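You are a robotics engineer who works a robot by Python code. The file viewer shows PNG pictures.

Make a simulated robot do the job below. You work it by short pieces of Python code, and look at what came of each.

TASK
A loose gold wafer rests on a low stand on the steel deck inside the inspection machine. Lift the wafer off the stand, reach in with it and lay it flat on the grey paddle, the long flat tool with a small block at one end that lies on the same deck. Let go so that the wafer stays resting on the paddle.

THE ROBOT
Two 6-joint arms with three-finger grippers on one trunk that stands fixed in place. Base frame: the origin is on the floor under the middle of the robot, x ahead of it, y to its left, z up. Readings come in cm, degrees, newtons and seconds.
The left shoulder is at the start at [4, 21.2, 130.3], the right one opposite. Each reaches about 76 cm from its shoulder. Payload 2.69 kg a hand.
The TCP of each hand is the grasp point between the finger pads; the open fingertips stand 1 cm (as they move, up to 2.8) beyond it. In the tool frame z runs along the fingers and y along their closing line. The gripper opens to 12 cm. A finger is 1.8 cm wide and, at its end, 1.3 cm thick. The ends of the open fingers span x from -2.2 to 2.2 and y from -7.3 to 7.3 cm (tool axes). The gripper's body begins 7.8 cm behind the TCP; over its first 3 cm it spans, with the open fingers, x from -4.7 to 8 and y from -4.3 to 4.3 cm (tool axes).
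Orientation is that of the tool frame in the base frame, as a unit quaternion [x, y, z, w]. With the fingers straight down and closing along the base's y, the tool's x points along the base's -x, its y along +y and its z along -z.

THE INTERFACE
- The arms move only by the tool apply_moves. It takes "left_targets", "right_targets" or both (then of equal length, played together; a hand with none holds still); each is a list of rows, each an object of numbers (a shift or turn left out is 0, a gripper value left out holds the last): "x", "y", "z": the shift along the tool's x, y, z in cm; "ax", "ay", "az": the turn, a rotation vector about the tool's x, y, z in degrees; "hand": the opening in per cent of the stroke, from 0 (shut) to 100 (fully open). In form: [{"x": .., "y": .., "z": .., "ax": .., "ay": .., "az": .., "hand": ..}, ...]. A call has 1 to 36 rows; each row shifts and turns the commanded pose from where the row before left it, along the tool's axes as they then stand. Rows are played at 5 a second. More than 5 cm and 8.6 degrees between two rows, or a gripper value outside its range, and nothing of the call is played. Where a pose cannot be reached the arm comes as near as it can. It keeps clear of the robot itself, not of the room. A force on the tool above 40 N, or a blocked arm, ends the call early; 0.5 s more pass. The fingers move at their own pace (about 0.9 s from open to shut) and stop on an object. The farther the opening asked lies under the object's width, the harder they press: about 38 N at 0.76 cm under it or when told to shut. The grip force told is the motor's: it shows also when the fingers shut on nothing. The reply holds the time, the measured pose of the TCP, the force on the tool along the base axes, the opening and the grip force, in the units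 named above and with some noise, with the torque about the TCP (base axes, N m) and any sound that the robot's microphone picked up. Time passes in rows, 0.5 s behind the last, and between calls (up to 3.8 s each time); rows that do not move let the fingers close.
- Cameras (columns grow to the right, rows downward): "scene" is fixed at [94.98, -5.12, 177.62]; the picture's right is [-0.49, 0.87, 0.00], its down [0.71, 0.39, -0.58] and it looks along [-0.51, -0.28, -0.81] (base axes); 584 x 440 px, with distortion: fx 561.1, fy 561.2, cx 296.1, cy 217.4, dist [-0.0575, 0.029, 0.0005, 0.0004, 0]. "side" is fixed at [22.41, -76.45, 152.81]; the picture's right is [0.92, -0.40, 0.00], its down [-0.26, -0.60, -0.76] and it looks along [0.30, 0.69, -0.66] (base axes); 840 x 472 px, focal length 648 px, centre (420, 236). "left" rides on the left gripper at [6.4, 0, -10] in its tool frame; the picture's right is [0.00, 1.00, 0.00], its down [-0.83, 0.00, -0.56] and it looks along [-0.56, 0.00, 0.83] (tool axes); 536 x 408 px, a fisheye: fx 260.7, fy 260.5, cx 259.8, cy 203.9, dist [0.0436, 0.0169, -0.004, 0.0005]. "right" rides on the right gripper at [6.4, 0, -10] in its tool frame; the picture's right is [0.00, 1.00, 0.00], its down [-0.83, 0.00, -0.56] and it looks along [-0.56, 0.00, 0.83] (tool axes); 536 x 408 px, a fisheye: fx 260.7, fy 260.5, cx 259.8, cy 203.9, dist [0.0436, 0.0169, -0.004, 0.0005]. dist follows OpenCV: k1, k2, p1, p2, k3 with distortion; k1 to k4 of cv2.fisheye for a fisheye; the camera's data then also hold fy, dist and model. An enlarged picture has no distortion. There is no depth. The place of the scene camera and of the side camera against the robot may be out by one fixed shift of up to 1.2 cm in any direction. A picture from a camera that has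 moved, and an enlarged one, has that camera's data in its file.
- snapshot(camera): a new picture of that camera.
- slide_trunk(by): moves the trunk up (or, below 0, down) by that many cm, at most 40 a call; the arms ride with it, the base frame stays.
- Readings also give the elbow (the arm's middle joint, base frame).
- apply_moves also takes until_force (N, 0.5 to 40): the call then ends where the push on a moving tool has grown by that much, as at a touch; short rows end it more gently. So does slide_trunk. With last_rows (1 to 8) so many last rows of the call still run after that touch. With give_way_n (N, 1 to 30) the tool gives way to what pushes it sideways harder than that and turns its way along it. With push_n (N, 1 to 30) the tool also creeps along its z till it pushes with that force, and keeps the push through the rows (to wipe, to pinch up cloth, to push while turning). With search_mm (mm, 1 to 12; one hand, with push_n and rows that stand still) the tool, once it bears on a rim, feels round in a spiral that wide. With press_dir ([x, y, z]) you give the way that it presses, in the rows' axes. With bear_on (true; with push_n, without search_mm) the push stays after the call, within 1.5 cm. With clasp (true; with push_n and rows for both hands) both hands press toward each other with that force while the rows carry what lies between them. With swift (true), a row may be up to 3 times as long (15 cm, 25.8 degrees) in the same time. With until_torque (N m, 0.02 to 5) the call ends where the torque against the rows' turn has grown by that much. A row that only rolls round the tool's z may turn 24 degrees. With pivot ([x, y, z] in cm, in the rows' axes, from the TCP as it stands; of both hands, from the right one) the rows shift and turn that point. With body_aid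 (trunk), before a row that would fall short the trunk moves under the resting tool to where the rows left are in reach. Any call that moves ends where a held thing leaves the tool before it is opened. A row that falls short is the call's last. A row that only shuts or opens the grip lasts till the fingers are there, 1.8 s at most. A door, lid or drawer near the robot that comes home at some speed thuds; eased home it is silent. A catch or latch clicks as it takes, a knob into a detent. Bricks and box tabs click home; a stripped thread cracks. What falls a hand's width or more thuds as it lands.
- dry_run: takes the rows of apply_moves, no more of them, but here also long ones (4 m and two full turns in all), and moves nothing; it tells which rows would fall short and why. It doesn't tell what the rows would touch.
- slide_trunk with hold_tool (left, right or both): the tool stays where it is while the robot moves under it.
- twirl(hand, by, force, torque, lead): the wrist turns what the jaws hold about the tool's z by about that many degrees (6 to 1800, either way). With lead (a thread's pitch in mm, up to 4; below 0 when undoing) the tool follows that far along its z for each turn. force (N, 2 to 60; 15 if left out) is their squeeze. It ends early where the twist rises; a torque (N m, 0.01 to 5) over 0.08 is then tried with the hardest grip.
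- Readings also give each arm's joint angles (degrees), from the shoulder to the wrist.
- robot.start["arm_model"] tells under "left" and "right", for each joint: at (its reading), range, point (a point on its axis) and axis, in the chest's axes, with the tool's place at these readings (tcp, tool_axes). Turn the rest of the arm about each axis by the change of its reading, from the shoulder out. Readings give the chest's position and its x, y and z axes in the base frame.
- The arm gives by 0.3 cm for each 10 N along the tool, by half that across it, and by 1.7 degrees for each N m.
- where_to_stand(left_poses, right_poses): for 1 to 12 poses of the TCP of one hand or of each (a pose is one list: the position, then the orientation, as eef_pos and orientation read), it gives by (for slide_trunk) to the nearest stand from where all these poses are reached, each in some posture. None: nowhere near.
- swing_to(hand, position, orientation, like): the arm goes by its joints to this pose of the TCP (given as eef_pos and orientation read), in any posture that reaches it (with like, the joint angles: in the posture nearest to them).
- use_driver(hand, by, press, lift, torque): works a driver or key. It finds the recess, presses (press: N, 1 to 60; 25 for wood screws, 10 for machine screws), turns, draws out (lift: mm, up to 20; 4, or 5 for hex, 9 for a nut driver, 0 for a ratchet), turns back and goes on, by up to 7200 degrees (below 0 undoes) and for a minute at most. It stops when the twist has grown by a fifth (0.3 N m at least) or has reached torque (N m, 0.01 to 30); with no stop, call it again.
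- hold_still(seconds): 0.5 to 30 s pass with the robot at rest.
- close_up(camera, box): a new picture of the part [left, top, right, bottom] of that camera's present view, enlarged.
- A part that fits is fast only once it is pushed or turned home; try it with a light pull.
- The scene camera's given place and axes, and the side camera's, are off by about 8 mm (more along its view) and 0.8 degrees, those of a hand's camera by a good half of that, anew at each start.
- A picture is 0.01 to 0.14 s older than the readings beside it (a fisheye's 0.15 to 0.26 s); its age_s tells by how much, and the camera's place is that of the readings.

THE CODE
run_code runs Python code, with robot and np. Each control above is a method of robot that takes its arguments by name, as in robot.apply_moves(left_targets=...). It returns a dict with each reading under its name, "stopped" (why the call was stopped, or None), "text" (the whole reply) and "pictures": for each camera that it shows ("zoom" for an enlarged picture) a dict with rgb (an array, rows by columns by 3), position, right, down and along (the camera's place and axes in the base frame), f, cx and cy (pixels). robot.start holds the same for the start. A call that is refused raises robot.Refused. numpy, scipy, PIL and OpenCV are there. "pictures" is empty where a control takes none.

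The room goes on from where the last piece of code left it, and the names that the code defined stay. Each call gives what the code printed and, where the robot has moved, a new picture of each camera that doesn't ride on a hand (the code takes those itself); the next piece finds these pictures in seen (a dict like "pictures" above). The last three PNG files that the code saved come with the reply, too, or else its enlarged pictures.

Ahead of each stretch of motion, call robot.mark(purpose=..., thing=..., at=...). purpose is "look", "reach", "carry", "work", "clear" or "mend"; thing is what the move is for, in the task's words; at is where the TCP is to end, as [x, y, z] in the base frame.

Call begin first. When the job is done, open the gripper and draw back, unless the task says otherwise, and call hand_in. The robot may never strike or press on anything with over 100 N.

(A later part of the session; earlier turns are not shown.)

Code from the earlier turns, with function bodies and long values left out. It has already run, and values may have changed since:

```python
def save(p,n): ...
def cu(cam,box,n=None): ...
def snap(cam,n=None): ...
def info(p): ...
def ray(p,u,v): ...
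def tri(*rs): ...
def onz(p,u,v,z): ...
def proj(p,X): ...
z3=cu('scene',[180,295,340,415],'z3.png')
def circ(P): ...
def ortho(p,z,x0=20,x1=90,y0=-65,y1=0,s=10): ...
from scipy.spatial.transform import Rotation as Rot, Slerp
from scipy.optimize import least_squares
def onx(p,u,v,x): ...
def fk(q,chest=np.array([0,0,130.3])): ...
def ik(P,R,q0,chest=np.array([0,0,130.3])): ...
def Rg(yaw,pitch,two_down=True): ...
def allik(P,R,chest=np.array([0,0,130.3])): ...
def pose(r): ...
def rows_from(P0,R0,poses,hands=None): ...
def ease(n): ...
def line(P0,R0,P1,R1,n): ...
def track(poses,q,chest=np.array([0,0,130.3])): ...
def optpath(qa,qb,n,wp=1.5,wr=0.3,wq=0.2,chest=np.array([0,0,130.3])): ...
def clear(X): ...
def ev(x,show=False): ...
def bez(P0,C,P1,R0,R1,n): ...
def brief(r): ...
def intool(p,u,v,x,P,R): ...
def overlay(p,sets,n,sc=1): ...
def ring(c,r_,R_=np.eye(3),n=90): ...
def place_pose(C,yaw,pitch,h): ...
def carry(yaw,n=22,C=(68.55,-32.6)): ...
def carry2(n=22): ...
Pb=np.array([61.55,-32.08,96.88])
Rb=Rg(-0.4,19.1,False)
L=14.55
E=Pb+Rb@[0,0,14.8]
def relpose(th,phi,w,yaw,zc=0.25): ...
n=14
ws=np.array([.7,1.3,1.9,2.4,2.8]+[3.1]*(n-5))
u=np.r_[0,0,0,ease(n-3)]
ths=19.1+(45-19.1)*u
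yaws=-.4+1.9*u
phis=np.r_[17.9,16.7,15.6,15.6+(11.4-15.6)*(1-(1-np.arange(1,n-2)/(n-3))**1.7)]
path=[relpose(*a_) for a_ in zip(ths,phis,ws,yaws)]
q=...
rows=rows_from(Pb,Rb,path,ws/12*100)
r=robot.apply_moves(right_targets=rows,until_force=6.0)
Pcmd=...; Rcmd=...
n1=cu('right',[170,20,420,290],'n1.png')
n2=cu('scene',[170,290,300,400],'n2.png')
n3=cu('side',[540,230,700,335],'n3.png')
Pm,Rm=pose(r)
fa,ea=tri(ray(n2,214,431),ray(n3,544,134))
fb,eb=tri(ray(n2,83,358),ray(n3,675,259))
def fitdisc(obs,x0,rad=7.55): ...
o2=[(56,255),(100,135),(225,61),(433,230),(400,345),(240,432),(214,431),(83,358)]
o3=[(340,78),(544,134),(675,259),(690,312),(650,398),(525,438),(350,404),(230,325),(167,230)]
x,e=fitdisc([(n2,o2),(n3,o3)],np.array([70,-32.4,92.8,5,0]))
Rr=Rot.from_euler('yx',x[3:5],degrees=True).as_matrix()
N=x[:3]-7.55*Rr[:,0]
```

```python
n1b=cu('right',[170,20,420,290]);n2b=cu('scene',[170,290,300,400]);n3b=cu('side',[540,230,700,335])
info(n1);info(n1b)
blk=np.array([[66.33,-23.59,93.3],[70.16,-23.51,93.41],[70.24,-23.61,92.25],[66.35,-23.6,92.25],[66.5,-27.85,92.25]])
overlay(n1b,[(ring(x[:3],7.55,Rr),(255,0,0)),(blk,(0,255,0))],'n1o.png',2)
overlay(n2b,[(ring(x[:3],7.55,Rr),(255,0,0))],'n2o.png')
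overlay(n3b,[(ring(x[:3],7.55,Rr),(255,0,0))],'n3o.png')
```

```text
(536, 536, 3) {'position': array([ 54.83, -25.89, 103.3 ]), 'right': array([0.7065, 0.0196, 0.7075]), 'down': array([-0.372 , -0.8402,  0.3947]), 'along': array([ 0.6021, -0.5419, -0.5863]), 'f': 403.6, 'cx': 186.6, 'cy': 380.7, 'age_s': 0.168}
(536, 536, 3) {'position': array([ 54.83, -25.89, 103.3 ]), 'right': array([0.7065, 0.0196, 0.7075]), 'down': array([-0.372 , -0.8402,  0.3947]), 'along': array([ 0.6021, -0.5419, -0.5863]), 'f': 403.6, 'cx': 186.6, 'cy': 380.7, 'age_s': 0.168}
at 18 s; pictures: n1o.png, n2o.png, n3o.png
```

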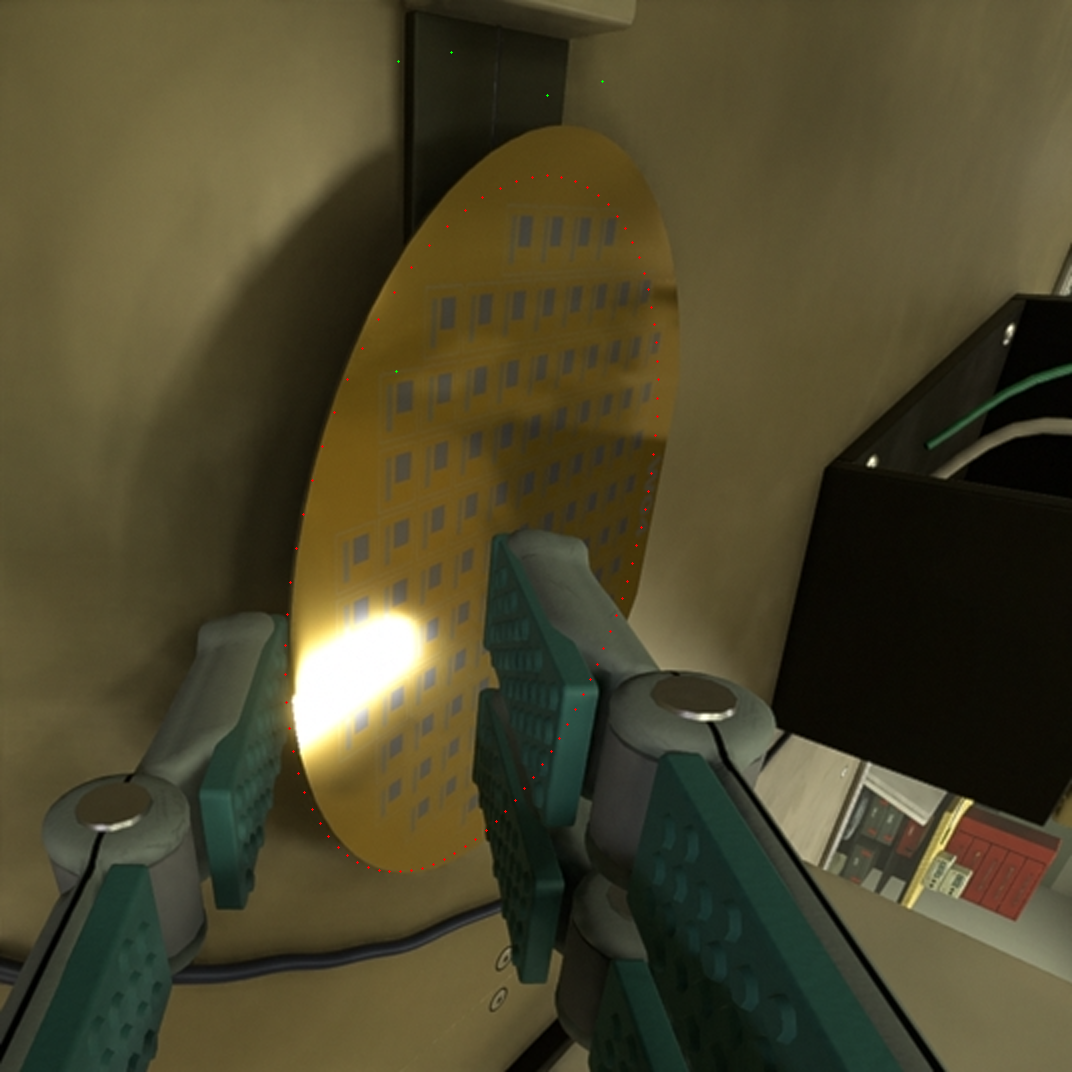

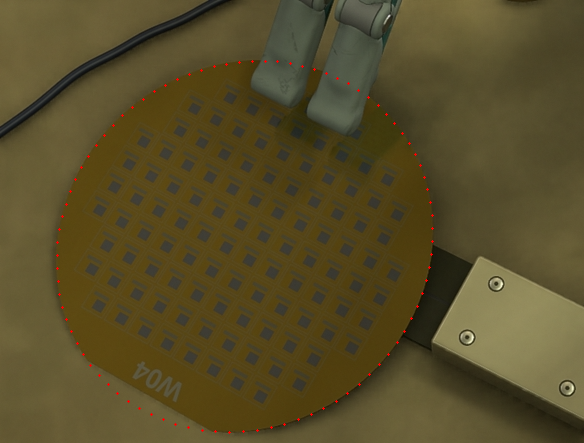

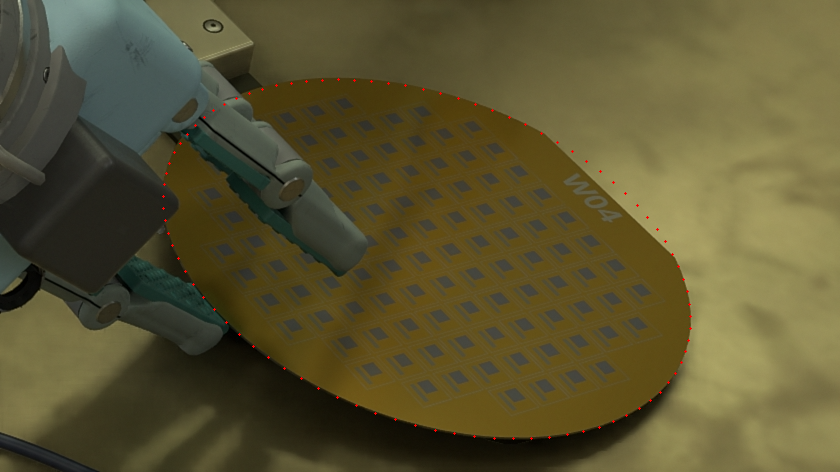

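```python
CT=np.array([0,-1.5,2.35])
N0=Pcmd+Rcmd@CT;print(N0)
n=9;path=[]
for s in ease(n):
    th=45+(12-45)*s;phi=5.9+(11-5.9)*s
    Nn=N0+L*np.array([np.cos(np.radians(5.9))-np.cos(np.radians(phi)),0,np.sin(np.radians(phi))-np.sin(np.radians(5.9))])
    Rn=Rg(1.5-1.5*s,th,False);path.append((Nn-Rn@CT,Rn))
for p_,r_ in path: print(p_.round(2),(p_+r_@[0,-2.85,2.8]).round(2),(p_+r_@[0,-3.5,-2.3]).round(2),(p_+r_@[0,-4.3,-7.8]).round(2))
track(path,r['right_joint angles'])
rows=rows_from(Pcmd,Rcmd,path)
d=robot.dry_run(right_targets=rows)['text'];print(d)
```

```text
[ 62.615      -32.04061582  93.56958651]
[ 61.91 -32.06  96.36] [ 62.04 -32.05  92.36] [ 57.85 -32.16  95.34] [ 53.26 -32.27  98.47]
[ 61.77 -32.06  96.44] [ 62.13 -32.05  92.46] [ 57.77 -32.15  95.19] [ 53.01 -32.25  98.05]
[ 61.61 -32.06  96.53] [ 62.25 -32.05  92.59] [ 57.71 -32.13  95.  ] [ 52.75 -32.22  97.52]
[ 61.43 -32.06  96.61] [ 62.38 -32.05  92.73] [ 57.67 -32.12  94.79] [ 52.53 -32.19  96.91]
[ 61.26 -32.06  96.68] [ 62.52 -32.04  92.89] [ 57.65 -32.1   94.56] [ 52.37 -32.16  96.27]
[ 61.11 -32.05  96.74] [ 62.65 -32.04  93.05] [ 57.68 -32.08  94.34] [ 52.27 -32.12  95.64]
[ 60.98 -32.05  96.77] [ 62.78 -32.04  93.21] [ 57.73 -32.06  94.14] [ 52.24 -32.09  95.06]
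[ 60.88 -32.04  96.8 ] [ 62.89 -32.04  93.34] [ 57.79 -32.05  93.98] [ 52.26 -32.06  94.57]
[ 60.82 -32.04  96.81] [ 62.96 -32.04  93.44] [ 57.84 -32.04  93.86] [ 52.29 -32.04  94.22]
[ 61.9 -32.1  96.4] [  34.   16.    0.   68. -160.   56.  -99.] 0.0 [[22.0, -29.0, 108.0], [46.0, -32.0, 111.0]]
[ 61.8 -32.1  96.4] [  31.   16.    0.   71. -159.   52.  -98.] 0.0 [[21.0, -29.0, 108.0], [45.0, -32.0, 110.0]]
[ 61.6 -32.1  96.5] [  29.   17.    0.   73. -158.   47.  -98.] 0.0 [[20.0, -30.0, 107.0], [44.0, -32.0, 109.0]]
[ 61.4 -32.1  96.6] [  26.   17.    0.   74. -158.   41.  -98.] 0.0 [[19.0, -30.0, 106.0], [43.0, -32.0, 108.0]]
[ 61.3 -32.1  96.7] [  23.   17.    0.   74. -156.   35.  -99.] 0.0 [[18.0, -30.0, 106.0], [41.0, -32.0, 106.0]]
[ 61.1 -32.1  96.7] [  21.   17.    0.   74. -155.   28. -101.] 0.0 [[17.0, -30.0, 105.0], [41.0, -32.0, 105.0]]
[ 61.  -32.   96.8] [  20.   16.    0.   73. -152.   22. -104.] 0.0 [[16.0, -29.0, 105.0], [40.0, -32.0, 103.0]]
[ 60.9 -32.   96.8] [  19.   16.    0.   71. -147.   16. -109.] 0.0 [[16.0, -29.0, 105.0], [40.0, -32.0, 102.0]]
[ 60.8 -32.   96.8] [  19.   16.    0.   70. -140.   12. -116.] 0.0 [[16.0, -29.0, 104.0], [39.0, -32.0, 101.0]]
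every row is in reach
at 18 s; pictures: scene, side
```

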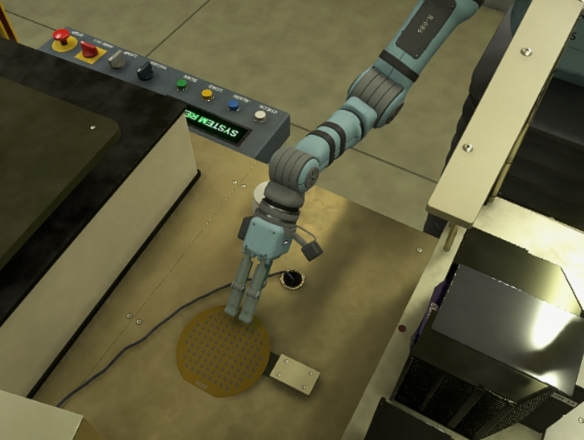

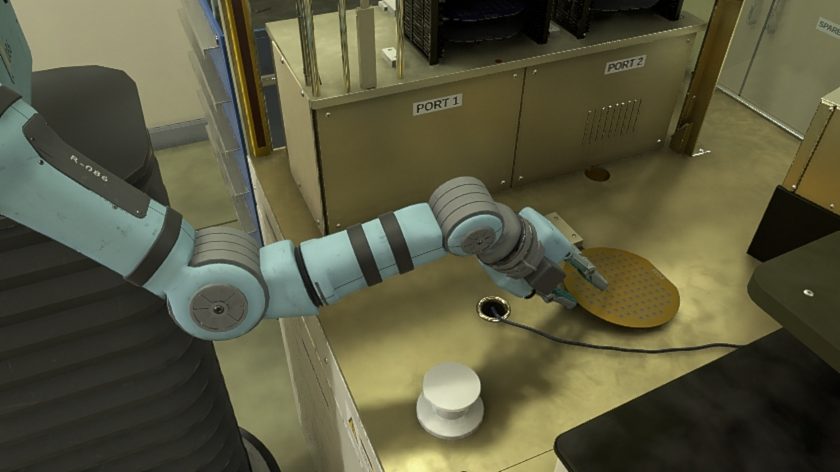

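```python
robot.mark(purpose='mend',thing='gold wafer',at=path[-1][0].round(2).tolist())
r=robot.apply_moves(right_targets=rows,until_force=6.0);brief(r)
if r['stopped'] is None: Pcmd,Rcmd=path[-1]
n1=cu('right',[170,100,330,240],'n1.png')
n2=cu('scene',[165,290,305,410],'n2.png')
n3=cu('side',[540,230,700,335],'n3.png')
```

```text
t 19.9 stopped None P [ 60.85 -32.15  96.88] z [ 0.979 -0.001 -0.206] x [ 0.001  1.    -0.001] F [0.2, -0.4, -0.6] M [-0.01, 0.02, -0.02] w 3.07 gf 0.1 q [18.5, 15.9, 0.0, 70.2, -140.1, 12.5, -115.5] chest [-0.03, -0.01, 130.31]
  > right joints allow a turn about the tool's z of: [290.0, -60.0]
at 20 s; pictures: scene, side, n1.png, n2.png, n3.png
```

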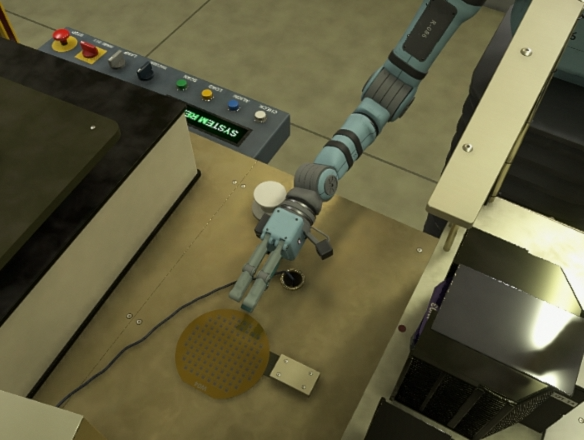

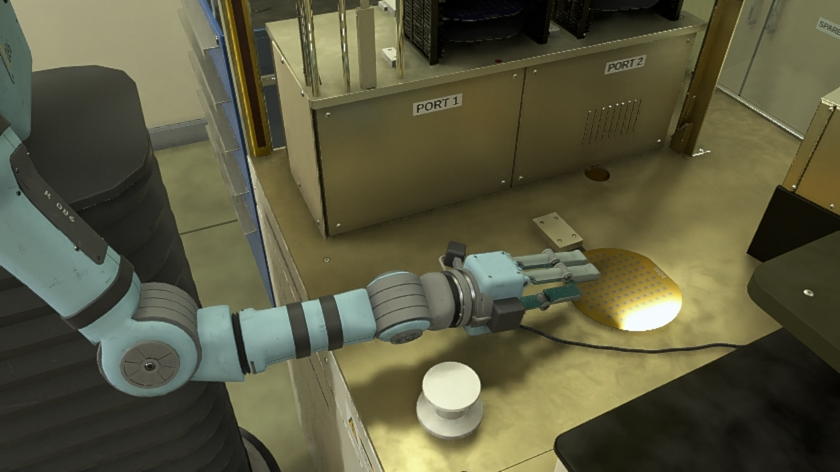

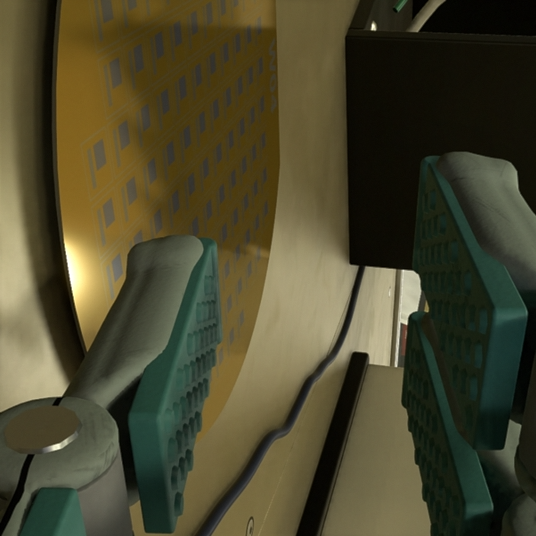

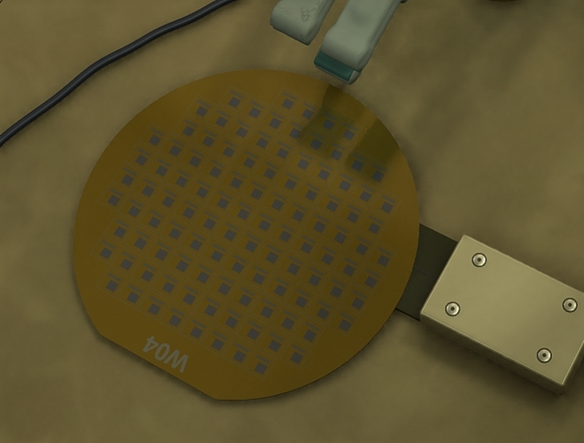

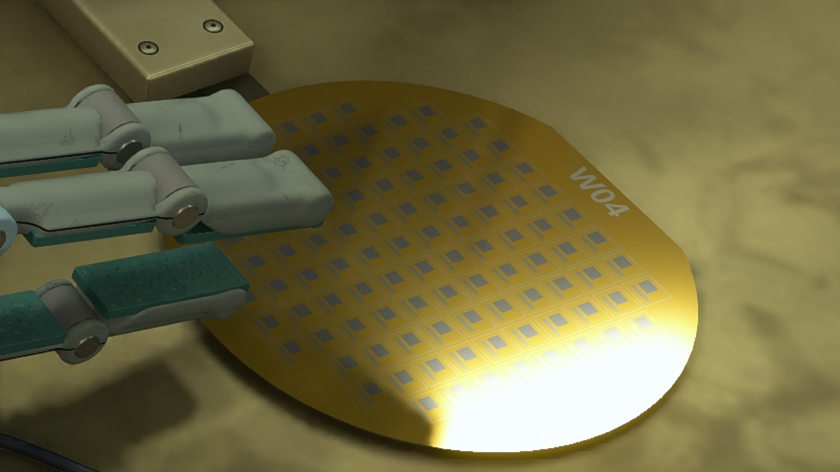

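```python
fa,ea=tri(ray(n2,217,399),ray(n3,553,127));fb,eb=tri(ray(n2,98,332),ray(n3,684,251));print(fa,ea,fb,eb)
o2=[(73,245),(120,125),(250,69),(419,230),(380,330),(240,400),(217,399),(98,332)]
o3=[(360,80),(553,127),(684,251),(698,310),(655,402),(510,452),(330,413),(215,335)]
x,e=fitdisc([(n2,o2),(n3,o3)],np.array([70,-32.4,92.4,0,0]));print(x,e)
Rr=Rot.from_euler('yx',x[3:5],degrees=True).as_matrix()
bl=np.array([onz(z3,u,v,92.3) for u,v in [(365,224),(288,185),(150,131),(88,99),(60,100),(43,128),(55,150),(120,184),(245,259),(327,301)]]);print(bl.round(2))
bls=np.concatenate([np.linspace(bl[i],bl[i+1],12) for i in range(len(bl)-1)])
overlay(n2,[(ring(x[:3],7.55,Rr),(255,0,0)),(bls,(0,255,0)),(ring(x[:3],.08),(255,255,255))],'n2o.png',2)
n5=cu('right',[130,0,290,160],'n5.png')
h4=snap('right','h4.png')
```

```text
[ 77.25 -29.32  92.24] [0.05, 0.05] [ 77.3  -35.25  92.34] [0.03, 0.03]
[ 7.033e+01 -3.236e+01  9.240e+01  1.070e+00 -6.000e-02] 0.03
[[ 66.44 -23.93  92.3 ]
 [ 66.53 -27.83  92.3 ]
 [ 67.35 -34.61  92.3 ]
 [ 67.41 -37.96  92.3 ]
 [ 68.07 -39.04  92.3 ]
 [ 69.58 -38.92  92.3 ]
 [ 70.19 -37.83  92.3 ]
 [ 70.12 -34.38  92.3 ]
 [ 70.35 -27.69  92.3 ]
 [ 70.22 -23.63  92.3 ]]
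at 20 s; pictures: n2o.png, n5.png, h4.png
```

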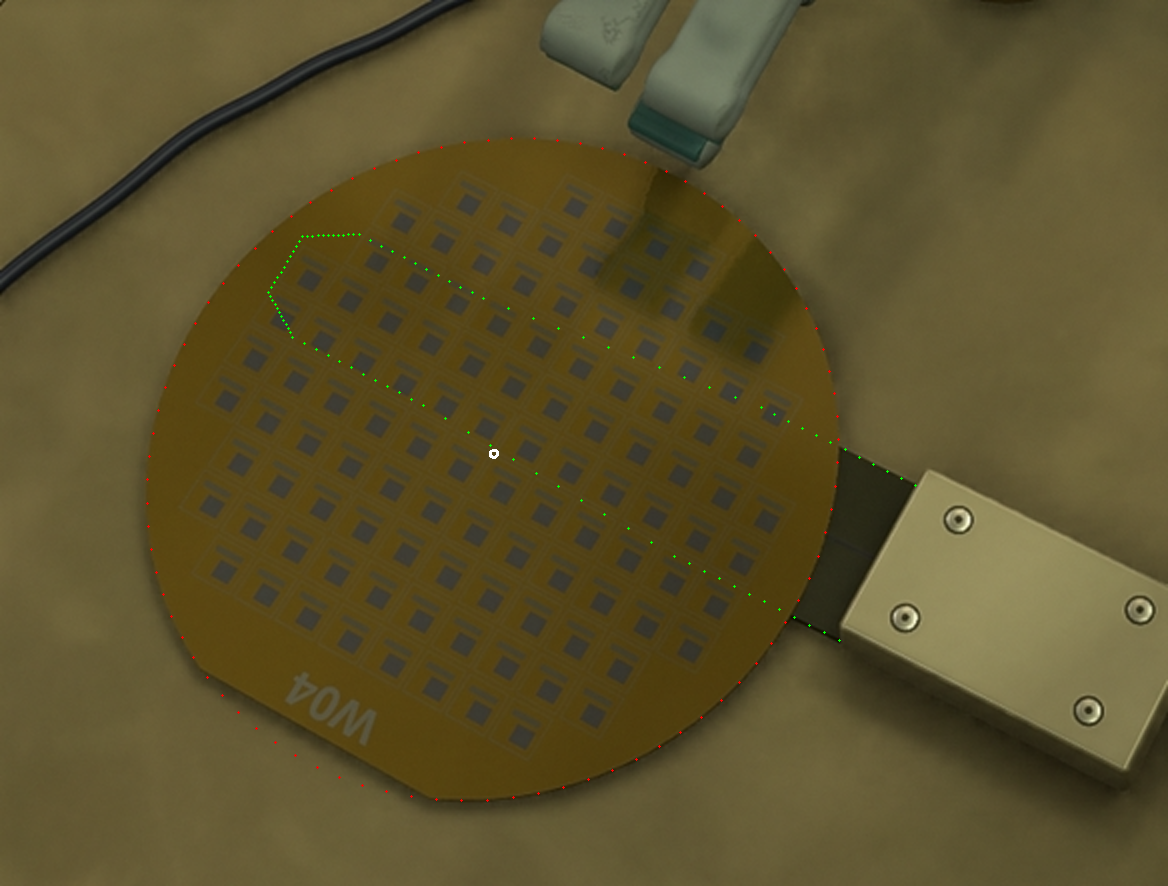

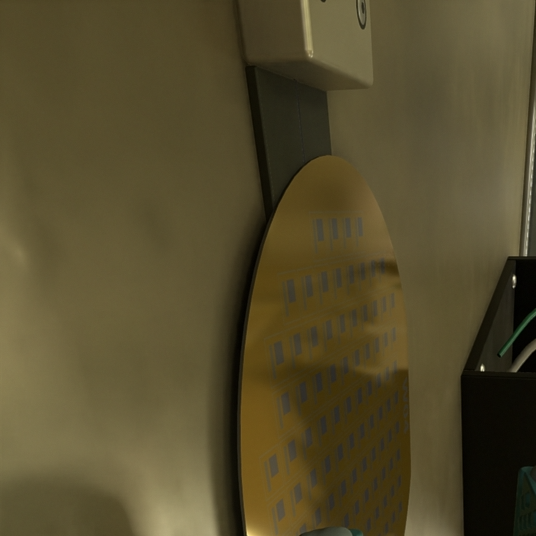

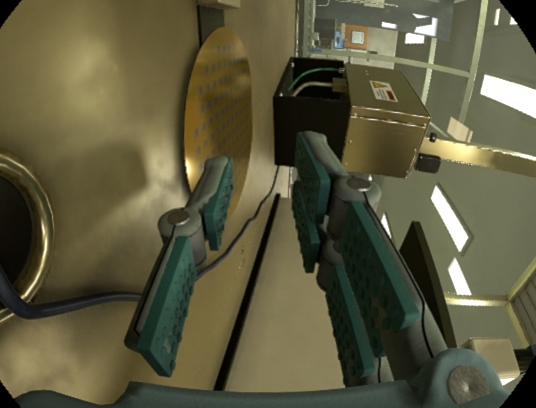

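```python
A=np.array([-2.2,0.1,2.6])
Rd=Rg(-4,32,False)@Rot.from_euler('z',65,degrees=True).as_matrix()
Pd=np.array([69.2,-32.2,92.95])-Rd@A
path=bez(Pcmd,(Pcmd+Pd)/2+[0.5,0,2.0],Pd,Rcmd,Rd,11)
hs=[20,12,4]+[0]*8
track(path,r['right_joint angles'])
for (p_,r_),h_ in zip(path,hs):
    w_=h_*.12/2
    f=[(p_+r_@o)[2] for o in ([-2.2,w_,2.7],[-.9,-w_-1.3,2.7],[-2.2,w_+1.3,2.7],[-1,-w_-2,-2.3])]
    b_=min((p_+r_@o)[2] for o in ([-4.7,-4.3,-7.8],[-5.5,-2,-7.8]))
    print(np.round(f,2),round(b_,2))
rows=rows_from(Pcmd,Rcmd,path,hs)
print(max(np.linalg.norm([k['ax'],k['ay'],k['az']]) for k in rows))
print(robot.dry_run(right_targets=rows+rows_from(Pd,Rd,[(Pd+[0,0,-1],Rd)]))['text'])
```

```text
[ 61.3 -32.   97. ] [  20.   15.    0.   70. -148.   14. -105.] 0.0 [[16.0, -29.0, 105.0], [40.0, -32.0, 102.0]]
[ 61.9 -31.9  97.2] [  21.   14.    0.   69. -155.   16.  -93.] 0.0 [[17.0, -28.0, 105.0], [41.0, -31.0, 103.0]]
[ 62.7 -31.8  97.3] [  23.   14.    0.   69. -162.   18.  -82.] 0.0 [[18.0, -28.0, 105.0], [41.0, -31.0, 103.0]]
[ 63.5 -31.7  97.4] [  25.   13.    0.   67. -164.   21.  -73.] 0.24 [[19.0, -28.0, 106.0], [43.0, -31.0, 104.0]]
[ 64.3 -31.6  97.4] [  28.   13.    0.   64. -164.   23.  -67.] 0.65 [[20.0, -28.0, 106.0], [44.0, -31.0, 105.0]]
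[ 65.1 -31.5  97.3] [  31.   13.    0.   61. -164.   25.  -60.] 0.92 [[21.0, -28.0, 107.0], [45.0, -31.0, 106.0]]
[ 65.9 -31.4  97.1] [  34.   12.    0.   57. -164.   27.  -53.] 1.03 [[22.0, -27.0, 108.0], [46.0, -31.0, 106.0]]
[ 66.6 -31.3  96.9] [  37.   12.    0.   53. -164.   28.  -47.] 1.0 [[23.0, -27.0, 109.0], [47.0, -31.0, 107.0]]
[ 67.2 -31.2  96.6] [  40.   11.    0.   49. -164.   29.  -42.] 0.86 [[25.0, -27.0, 110.0], [48.0, -30.0, 107.0]]
[ 67.7 -31.2  96.2] [  42.   11.    0.   45. -164.   29.  -38.] 0.65 [[25.0, -27.0, 111.0], [49.0, -30.0, 107.0]]
[ 68.1 -31.1  96. ] [  44.   11.    0.   42. -164.   29.  -34.] 0.44 [[26.0, -27.0, 112.0], [50.0, -30.0, 108.0]]
[97.4  93.88 98.67 94.32] 94.25
[96.87 94.43 98.12 94.98] 94.29
[96.28 94.93 97.49 95.63] 94.35
[95.84 95.13 97.   96.01] 94.41
[95.53 95.02 96.61 96.13] 94.5
[95.13 94.84 96.11 96.18] 94.59
[94.66 94.58 95.53 96.17] 94.69
[94.15 94.28 94.91 96.09] 94.79
[93.66 93.95 94.3  95.98] 94.87
[93.21 93.64 93.75 95.84] 94.93
[92.86 93.39 93.33 95.72] 94.96
7.852660622966239
right hand would fall short: row 5, 8 (row 5: joint 4 at its end (1 is at the shoulder); short by 0.4 cm and 4.0 degrees; another posture of the arm reaches the last pose; with body_aid the robot looks for a place from which the rows are in reach)
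at 20 s; pictures: scene, side
```

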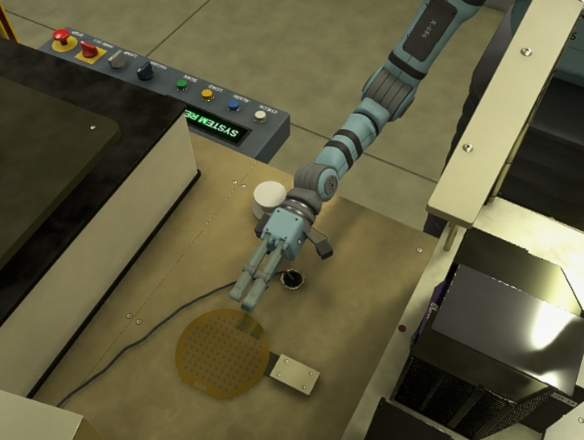

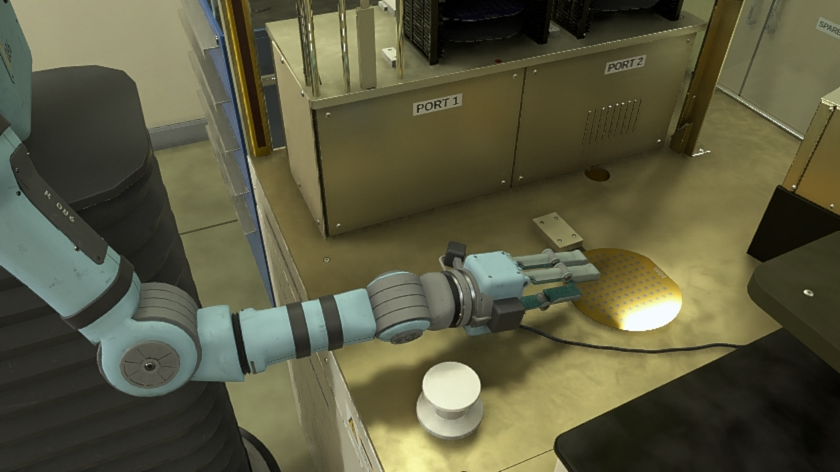

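```python
Rd=Rg(2,31,False)@Rot.from_euler('z',65,degrees=True).as_matrix()
Pd=np.array([69.1,-32.2,92.95])-Rd@A
path=bez(Pcmd,(Pcmd+Pd)/2+[0.5,0,2.0],Pd,Rcmd,Rd,12)
hs=[20,12,4]+[0]*9
rows=rows_from(Pcmd,Rcmd,path,hs)
d=robot.dry_run(right_targets=rows+rows_from(Pd,Rd,[(Pd+[0,0,-1],Rd)]))['text'];print(d)
if d.startswith('every'):
    robot.mark(purpose='mend',thing='gold wafer',at=Pd.round(2).tolist())
    r=robot.apply_moves(right_targets=rows);brief(r)
    Pcmd,Rcmd=path[-1]
    n1=cu('right',[170,100,350,260],'n1.png')
    n2=cu('scene',[165,290,305,410],'n2.png')
    n3=cu('side',[540,230,700,335],'n3.png')
```

```text
every row is in reach
t 22.9 stopped None P [ 67.83 -31.39  96.02] z [ 0.854  0.034 -0.52 ] x [0.455 0.435 0.777] F [0.7, -0.6, 0.2] M [0.03, -0.01, 0.04] w 0.0 gf 31.1 q [43.4, 12.9, 0.0, 42.9, -150.8, 30.4, -48.1] chest [-0.04, -0.02, 130.31]
  > right joints allow a turn about the tool's z of: [220.0, -120.0]
at 23 s; pictures: scene, side, n1.png, n2.png, n3.png
```

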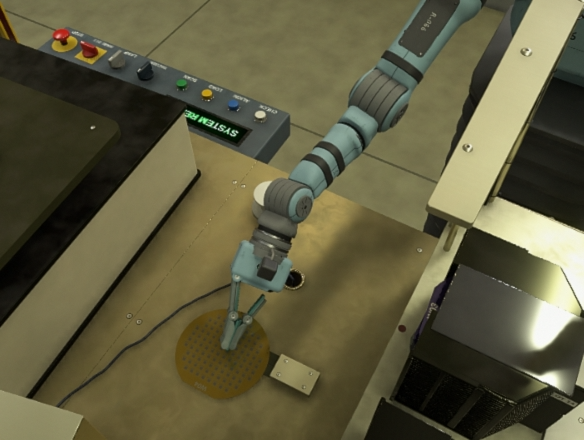

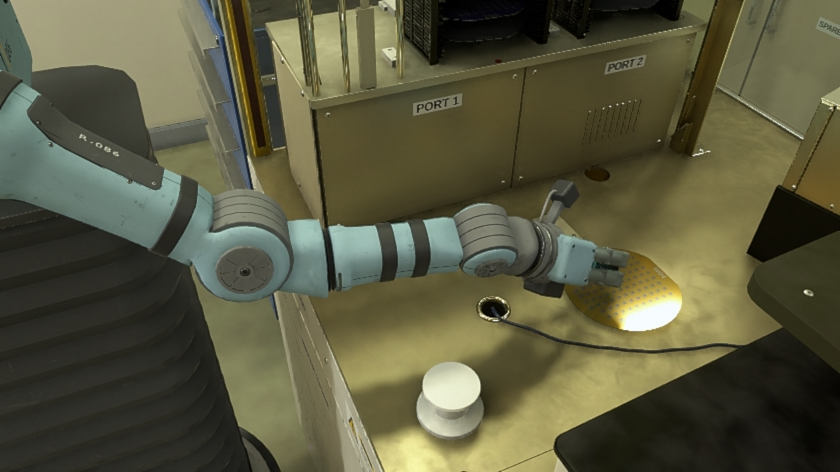

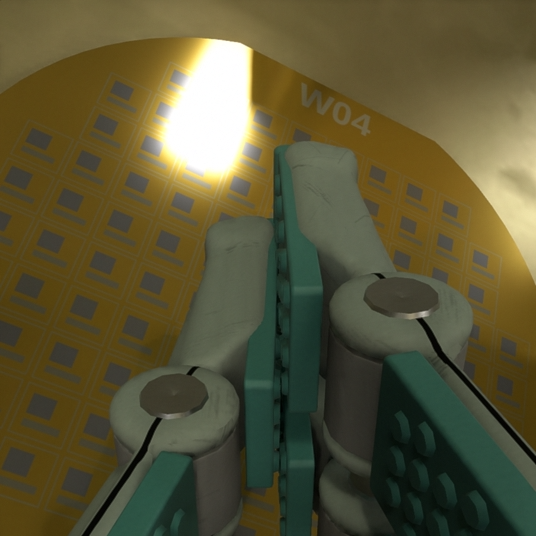

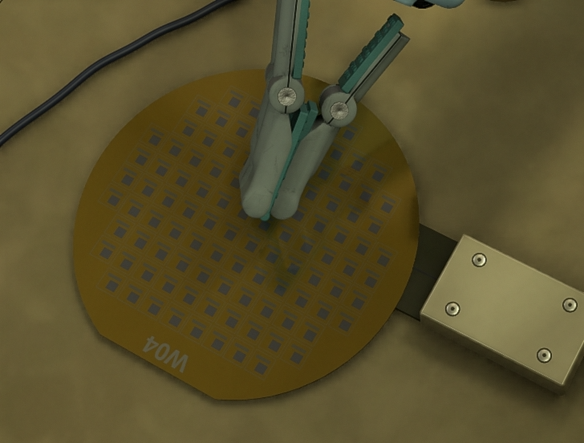

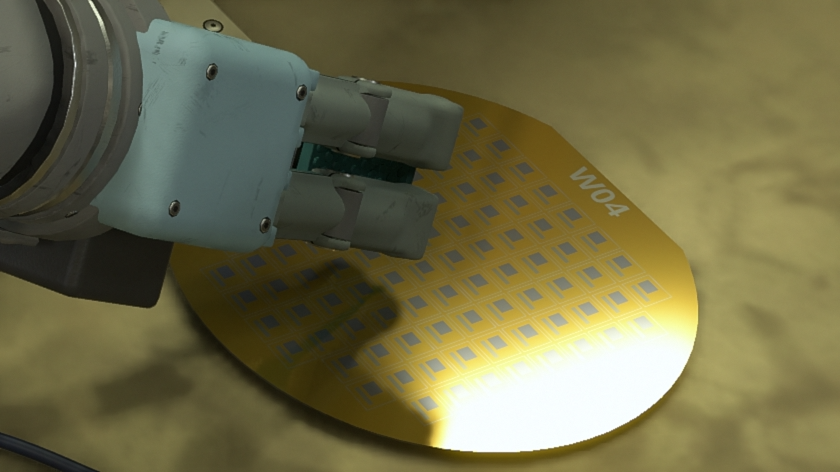

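```python
zs=np.r_[.15,.3,.3+.05*np.arange(1,15)]
path=[(Pcmd-[0,0,z_],Rcmd) for z_ in zs]
robot.mark(purpose='mend',thing='gold wafer',at=(Pcmd-[0,0,.65]).round(2).tolist())
r=robot.apply_moves(right_targets=rows_from(Pcmd,Rcmd,path),until_force=2.0);brief(r)
Pm,Rm=pose(r);print(Pm+Rm@A)
n2=cu('scene',[165,290,305,410],'n2.png')
n3=cu('side',[540,230,700,335],'n3.png')
```

```text
t 25.7 stopped stopped in row 12 (right hand): the force on the tool changed by as much as was asked; the commanded pose now lies on the row's line, as far along as the tool got P [ 67.83 -31.24  95.33] z [ 0.854  0.034 -0.519] x [0.454 0.438 0.776] F [-0.7, 1.2, 1.1] M [-0.03, -0.02, -0.01] w 0.0 gf 30.8 q [44.1, 12.7, 0.0, 39.9, -148.9, 28.3, -50.5] chest [-0.04, -0.01, 130.31]
  > right joints allow a turn about the tool's z of: [220.0, -120.0]
  > stopped in row 12 (right hand): the force on the tool changed by as much as was asked; the commanded pose now lies on the row's line, as far along as the tool got
[ 69.07814676 -32.20619755  92.31029936]
at 26 s; pictures: scene, side, n2.png, n3.png
```

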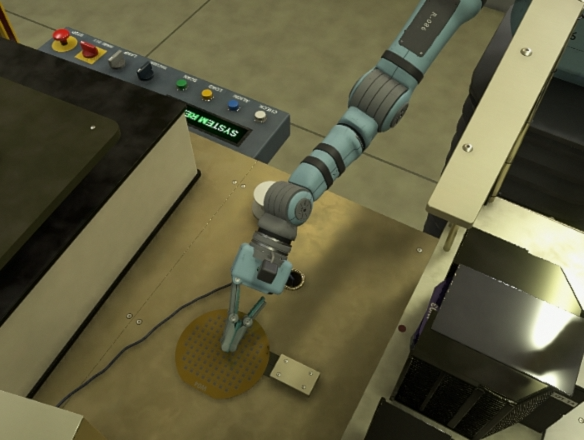

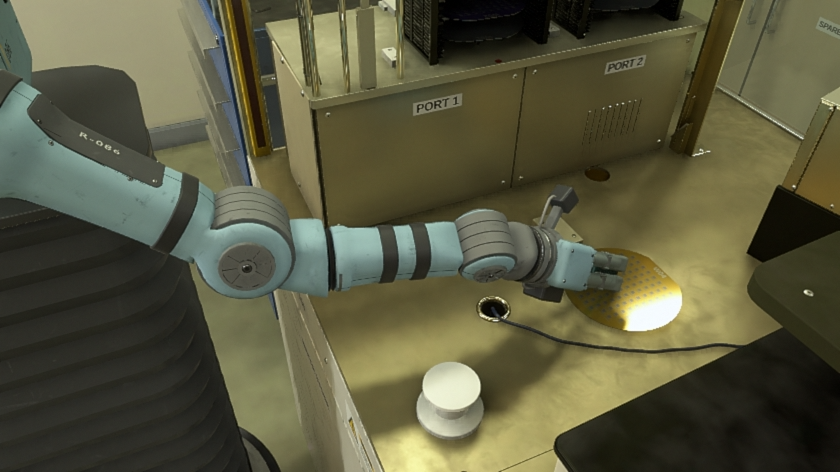

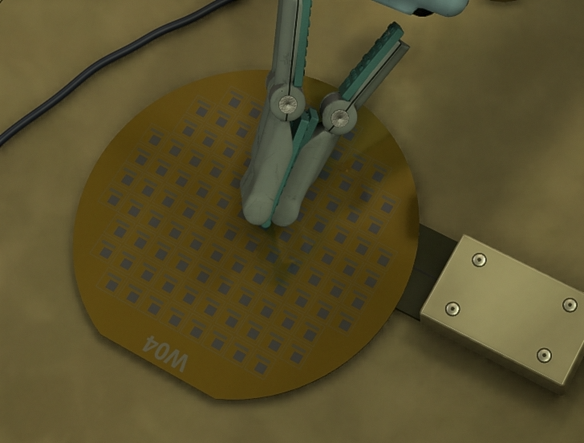

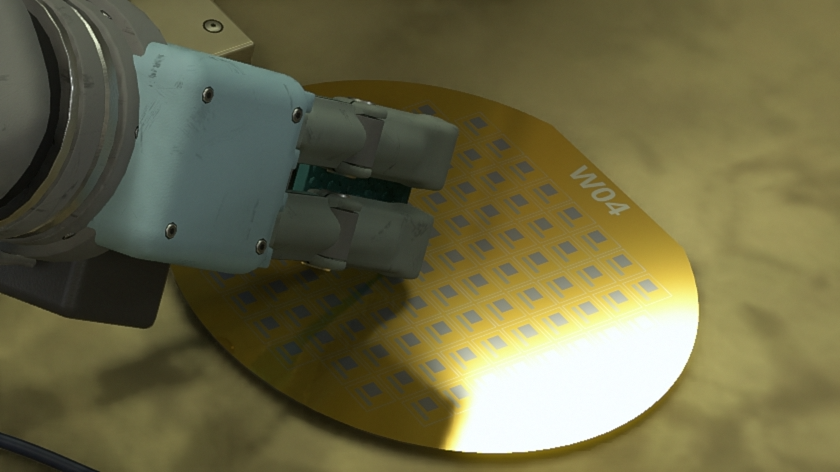

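```python
Pcmd=Pm.copy()
path=[(Pcmd+np.array([-1.75,0,0])*s,Rcmd) for s in np.r_[0,ease(9)]]
robot.mark(purpose='mend',thing='gold wafer',at=path[-1][0].round(2).tolist())
r=robot.apply_moves(right_targets=rows_from(Pcmd,Rcmd,path),push_n=3.0,press_dir=(Rcmd.T@[0,0,-1.]).tolist());brief(r)
Pm,Rm=pose(r);print(Pm+Rm@A)
n2=cu('scene',[165,290,305,410],'n2.png')
n3=cu('side',[540,230,700,335],'n3.png')
```

```text
t 27.9 stopped None P [ 66.12 -31.26  95.31] z [ 0.859  0.033 -0.511] x [0.447 0.437 0.78 ] F [0.2, 0.0, 2.3] M [-0.06, -0.05, -0.02] w 0.0 gf 30.6 q [38.0, 13.5, 0.0, 50.9, -152.0, 32.0, -45.2] chest [-0.05, 0.0, 130.31]
  > right joints allow a turn about the tool's z of: [210.0, -120.0]
[ 67.39514952 -32.22599471  92.30153728]
at 28 s; pictures: scene, side, n2.png, n3.png
```

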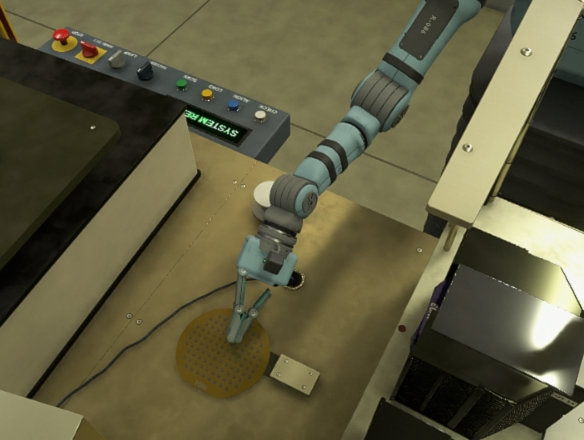

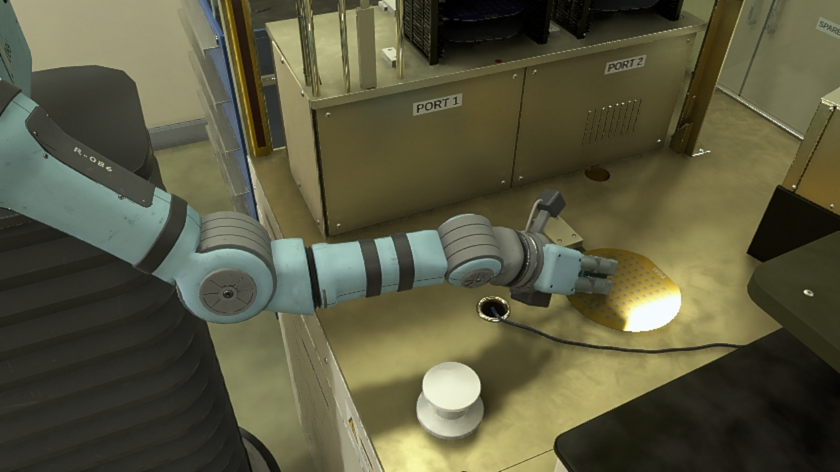

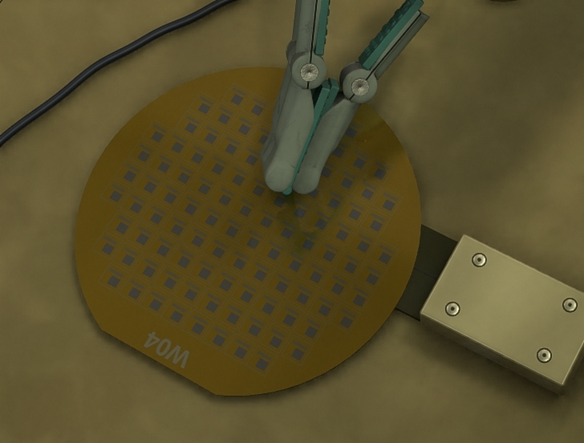

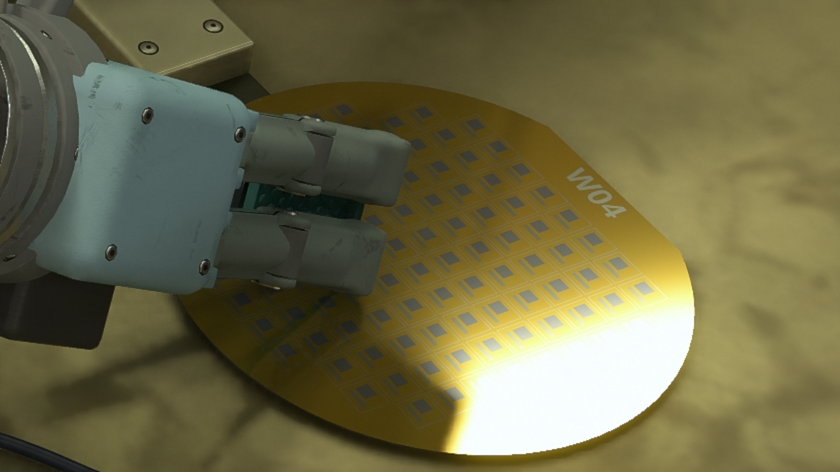

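```python
fa,ea=tri(ray(n2,219,395),ray(n3,549,127));fb,eb=tri(ray(n2,100,328),ray(n3,680,252));print(fa,ea,fb,eb)
qn=np.array(r['right_joint angles'],float)
def Rroll(yaw,pitch,roll=65): return Rg(yaw,pitch,False)@Rot.from_euler('z',roll,degrees=True).as_matrix()
for tip in ([77.8,-31.8,92.1],[76.8,-27.3,92.1],[75.2,-25.9,92.1]):
  for dz in (8,12,16,20):
    for yaw,pi in ((-2,20),(0,26)):
        ch=np.array([0,0,130.3-dz]);Rn=Rroll(yaw,pi)
        q,e=ik(np.array(tip)-Rn@A,Rn,qn,ch)
        Rh=Rroll(2,pi);q2,e2=ik(np.array([71,-32,94.])-Rh@A,Rh,qn,ch)
        print(tip,dz,pi,q.round(0),round(e,2),fk(q,ch)[2][3].round(0),'| hold',q2.round(0),round(e2,2),fk(q2,ch)[2][3].round(0))
lc=snap('left','lc.png')
print('machine left-front deck corner',onz(lc,167,98,92),'floor',onz(lc,231,63,0),onz(lc,236,300,0))
print('cabinet floor',onz(lc,316,71,0),'post',onz(seen['side'],254,156,92),onz(seen['side'],272,152,92),onz(seen['side'],246,148,92))
print('pole base',onz(lc,275,230,0))
```

```text
[ 77.08 -29.32  92.31] [0.05, 0.05] [ 77.13 -35.27  92.38] [0.03, 0.03]
[77.8, -31.8, 92.1] 8 20 [  63.    9.    0.   12. -129.    9.  -74.] 2.32 [ 31. -26. 112.] | hold [  41.   14.    0.   59. -153.   32.  -43.] 0.0 [ 25. -28. 103.]
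[77.8, -31.8, 92.1] 8 26 [  66.   10.    0.   12. -145.   16.  -59.] 2.72 [ 31. -26. 113.] | hold [  45.   14.    0.   57. -157.   40.  -40.] 0.0 [ 26. -28. 104.]
[77.8, -31.8, 92.1] 12 20 [  67.    9.    0.   12. -142.   12.  -62.] 1.02 [ 32. -26. 110.] | hold [  42.   15.    0.   65. -156.   39.  -38.] 0.0 [ 25. -29.  99.]
[77.8, -31.8, 92.1] 12 26 [  70.   10.    0.   12. -151.   20.  -54.] 1.6 [ 32. -26. 111.] | hold [  47.   14.    0.   63. -159.   47.  -36.] 0.0 [ 27. -28. 101.]
[77.8, -31.8, 92.1] 16 20 [  70.   10.    0.   14. -152.   16.  -51.] 0.0 [ 32. -26. 107.] | hold [  45.   15.    0.   70. -158.   46.  -35.] 0.0 [ 26. -29.  96.]
[77.8, -31.8, 92.1] 16 26 [  74.   10.    0.   12. -155.   24.  -50.] 0.75 [ 32. -26. 109.] | hold [  50.   15.    0.   67. -160.   54.  -34.] 0.0 [ 27. -29.  98.]
[77.8, -31.8, 92.1] 20 20 [  67.   10.    0.   31. -163.   29.  -38.] 0.0 [ 32. -26. 102.] | hold [  49.   16.    0.   73. -159.   53.  -33.] 0.0 [ 27. -29.  94.]
[77.8, -31.8, 92.1] 20 26 [  78.   10.    0.   12. -159.   28.  -47.] 0.2 [ 33. -26. 107.] | hold [  54.   15.    0.   69. -161.   60.  -33.] 0.0 [ 28. -29.  96.]
[76.8, -27.3, 92.1] 8 20 [  63.    5.    0.   12. -153.    6.  -51.] 0.87 [ 31. -24. 112.] | hold [  41.   14.    0.   59. -153.   32.  -43.] 0.0 [ 25. -28. 103.]
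[76.8, -27.3, 92.1] 8 26 [  66.    5.    0.   12. -159.   14.  -46.] 1.21 [ 32. -24. 113.] | hold [  45.   14.    0.   57. -157.   40.  -40.] 0.0 [ 26. -28. 104.]
[76.8, -27.3, 92.1] 12 20 [  65.    5.    0.   17. -164.   12.  -40.] 0.45 [ 32. -24. 108.] | hold [  42.   15.    0.   65. -156.   39.  -38.] 0.0 [ 25. -29.  99.]
[76.8, -27.3, 92.1] 12 26 [  70.    5.    0.   12. -163.   19.  -42.] 0.06 [ 32. -24. 111.] | hold [  47.   14.    0.   63. -159.   47.  -36.] 0.0 [ 27. -28. 101.]
[76.8, -27.3, 92.1] 16 20 [  62.    6.    0.   32. -164.   24.  -38.] 1.4 [ 31. -24. 103.] | hold [  45.   15.    0.   70. -158.   46.  -35.] 0.0 [ 26. -29.  96.]
[76.8, -27.3, 92.1] 16 26 [  79.    6.    0.    2. -162.   18.  -44.] 0.6 [ 33. -24. 111.] | hold [  50.   15.    0.   67. -160.   54.  -34.] 0.0 [ 27. -29.  98.]
[76.8, -27.3, 92.1] 20 20 [  62.    7.    0.   40. -164.   33.  -37.] 1.97 [ 31. -25.  99.] | hold [  49.   16.    0.   73. -159.   53.  -33.] 0.0 [ 27. -29.  94.]
[76.8, -27.3, 92.1] 20 26 [  69.    7.    0.   32. -164.   38.  -38.] 1.46 [ 32. -25. 103.] | hold [  54.   15.    0.   69. -161.   60.  -33.] 0.0 [ 28. -29.  96.]
[75.2, -25.9, 92.1] 8 20 [  60.    3.    0.   18. -164.    8.  -40.] 0.7 [ 31. -23. 110.] | hold [  41.   14.    0.   59. -153.   32.  -43.] 0.0 [ 25. -28. 103.]
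[75.2, -25.9, 92.1] 8 26 [  63.    4.    0.   17. -164.   16.  -40.] 0.38 [ 31. -23. 111.] | hold [  45.   14.    0.   57. -157.   40.  -40.] 0.0 [ 26. -28. 104.]
[75.2, -25.9, 92.1] 12 20 [  55.    5.    0.   38. -164.   22.  -38.] 1.76 [ 29. -24. 104.] | hold [  42.   15.    0.   65. -156.   39.  -38.] 0.0 [ 25. -29.  99.]
[75.2, -25.9, 92.1] 12 26 [  59.    6.    0.   34. -164.   30.  -38.] 1.37 [ 30. -24. 106.] | hold [  47.   14.    0.   63. -159.   47.  -36.] 0.0 [ 27. -28. 101.]
[75.2, -25.9, 92.1] 16 20 [  55.    6.    0.   47. -164.   32.  -36.] 2.39 [ 29. -24. 100.] | hold [  45.   15.    0.   70. -158.   46.  -35.] 0.0 [ 26. -29.  96.]
[75.2, -25.9, 92.1] 16 26 [  59.    7.    0.   43. -164.   39.  -37.] 1.94 [ 30. -25. 102.] | hold [  50.   15.    0.   67. -160.   54.  -34.] 0.0 [ 27. -29.  98.]
[75.2, -25.9, 92.1] 20 20 [  56.    7.    0.   53. -164.   39.  -35.] 2.84 [ 30. -25.  97.] | hold [  49.   16.    0.   73. -159.   53.  -33.] 0.0 [ 27. -29.  94.]
[75.2, -25.9, 92.1] 20 26 [  62.    7.    0.   48. -164.   46.  -36.] 2.33 [ 31. -25.  99.] | hold [  54.   15.    0.   69. -161.   60.  -33.] 0.0 [ 28. -29.  96.]
machine left-front deck corner [32.60310169 20.97977392 92.        ] floor [34.13791453 18.91181622  0.        ] [202.51933102  11.85892313   0.        ]
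cabinet floor [37.40128079 57.13880424  0.        ] post [33.17594824 17.46162122 92.        ] [36.21624762 17.44005552 92.        ] [32.46948873 20.40082285 92.        ]
pole base [129.09057302  40.55842572   0.        ]
at 28 s; pictures: lc.png
```

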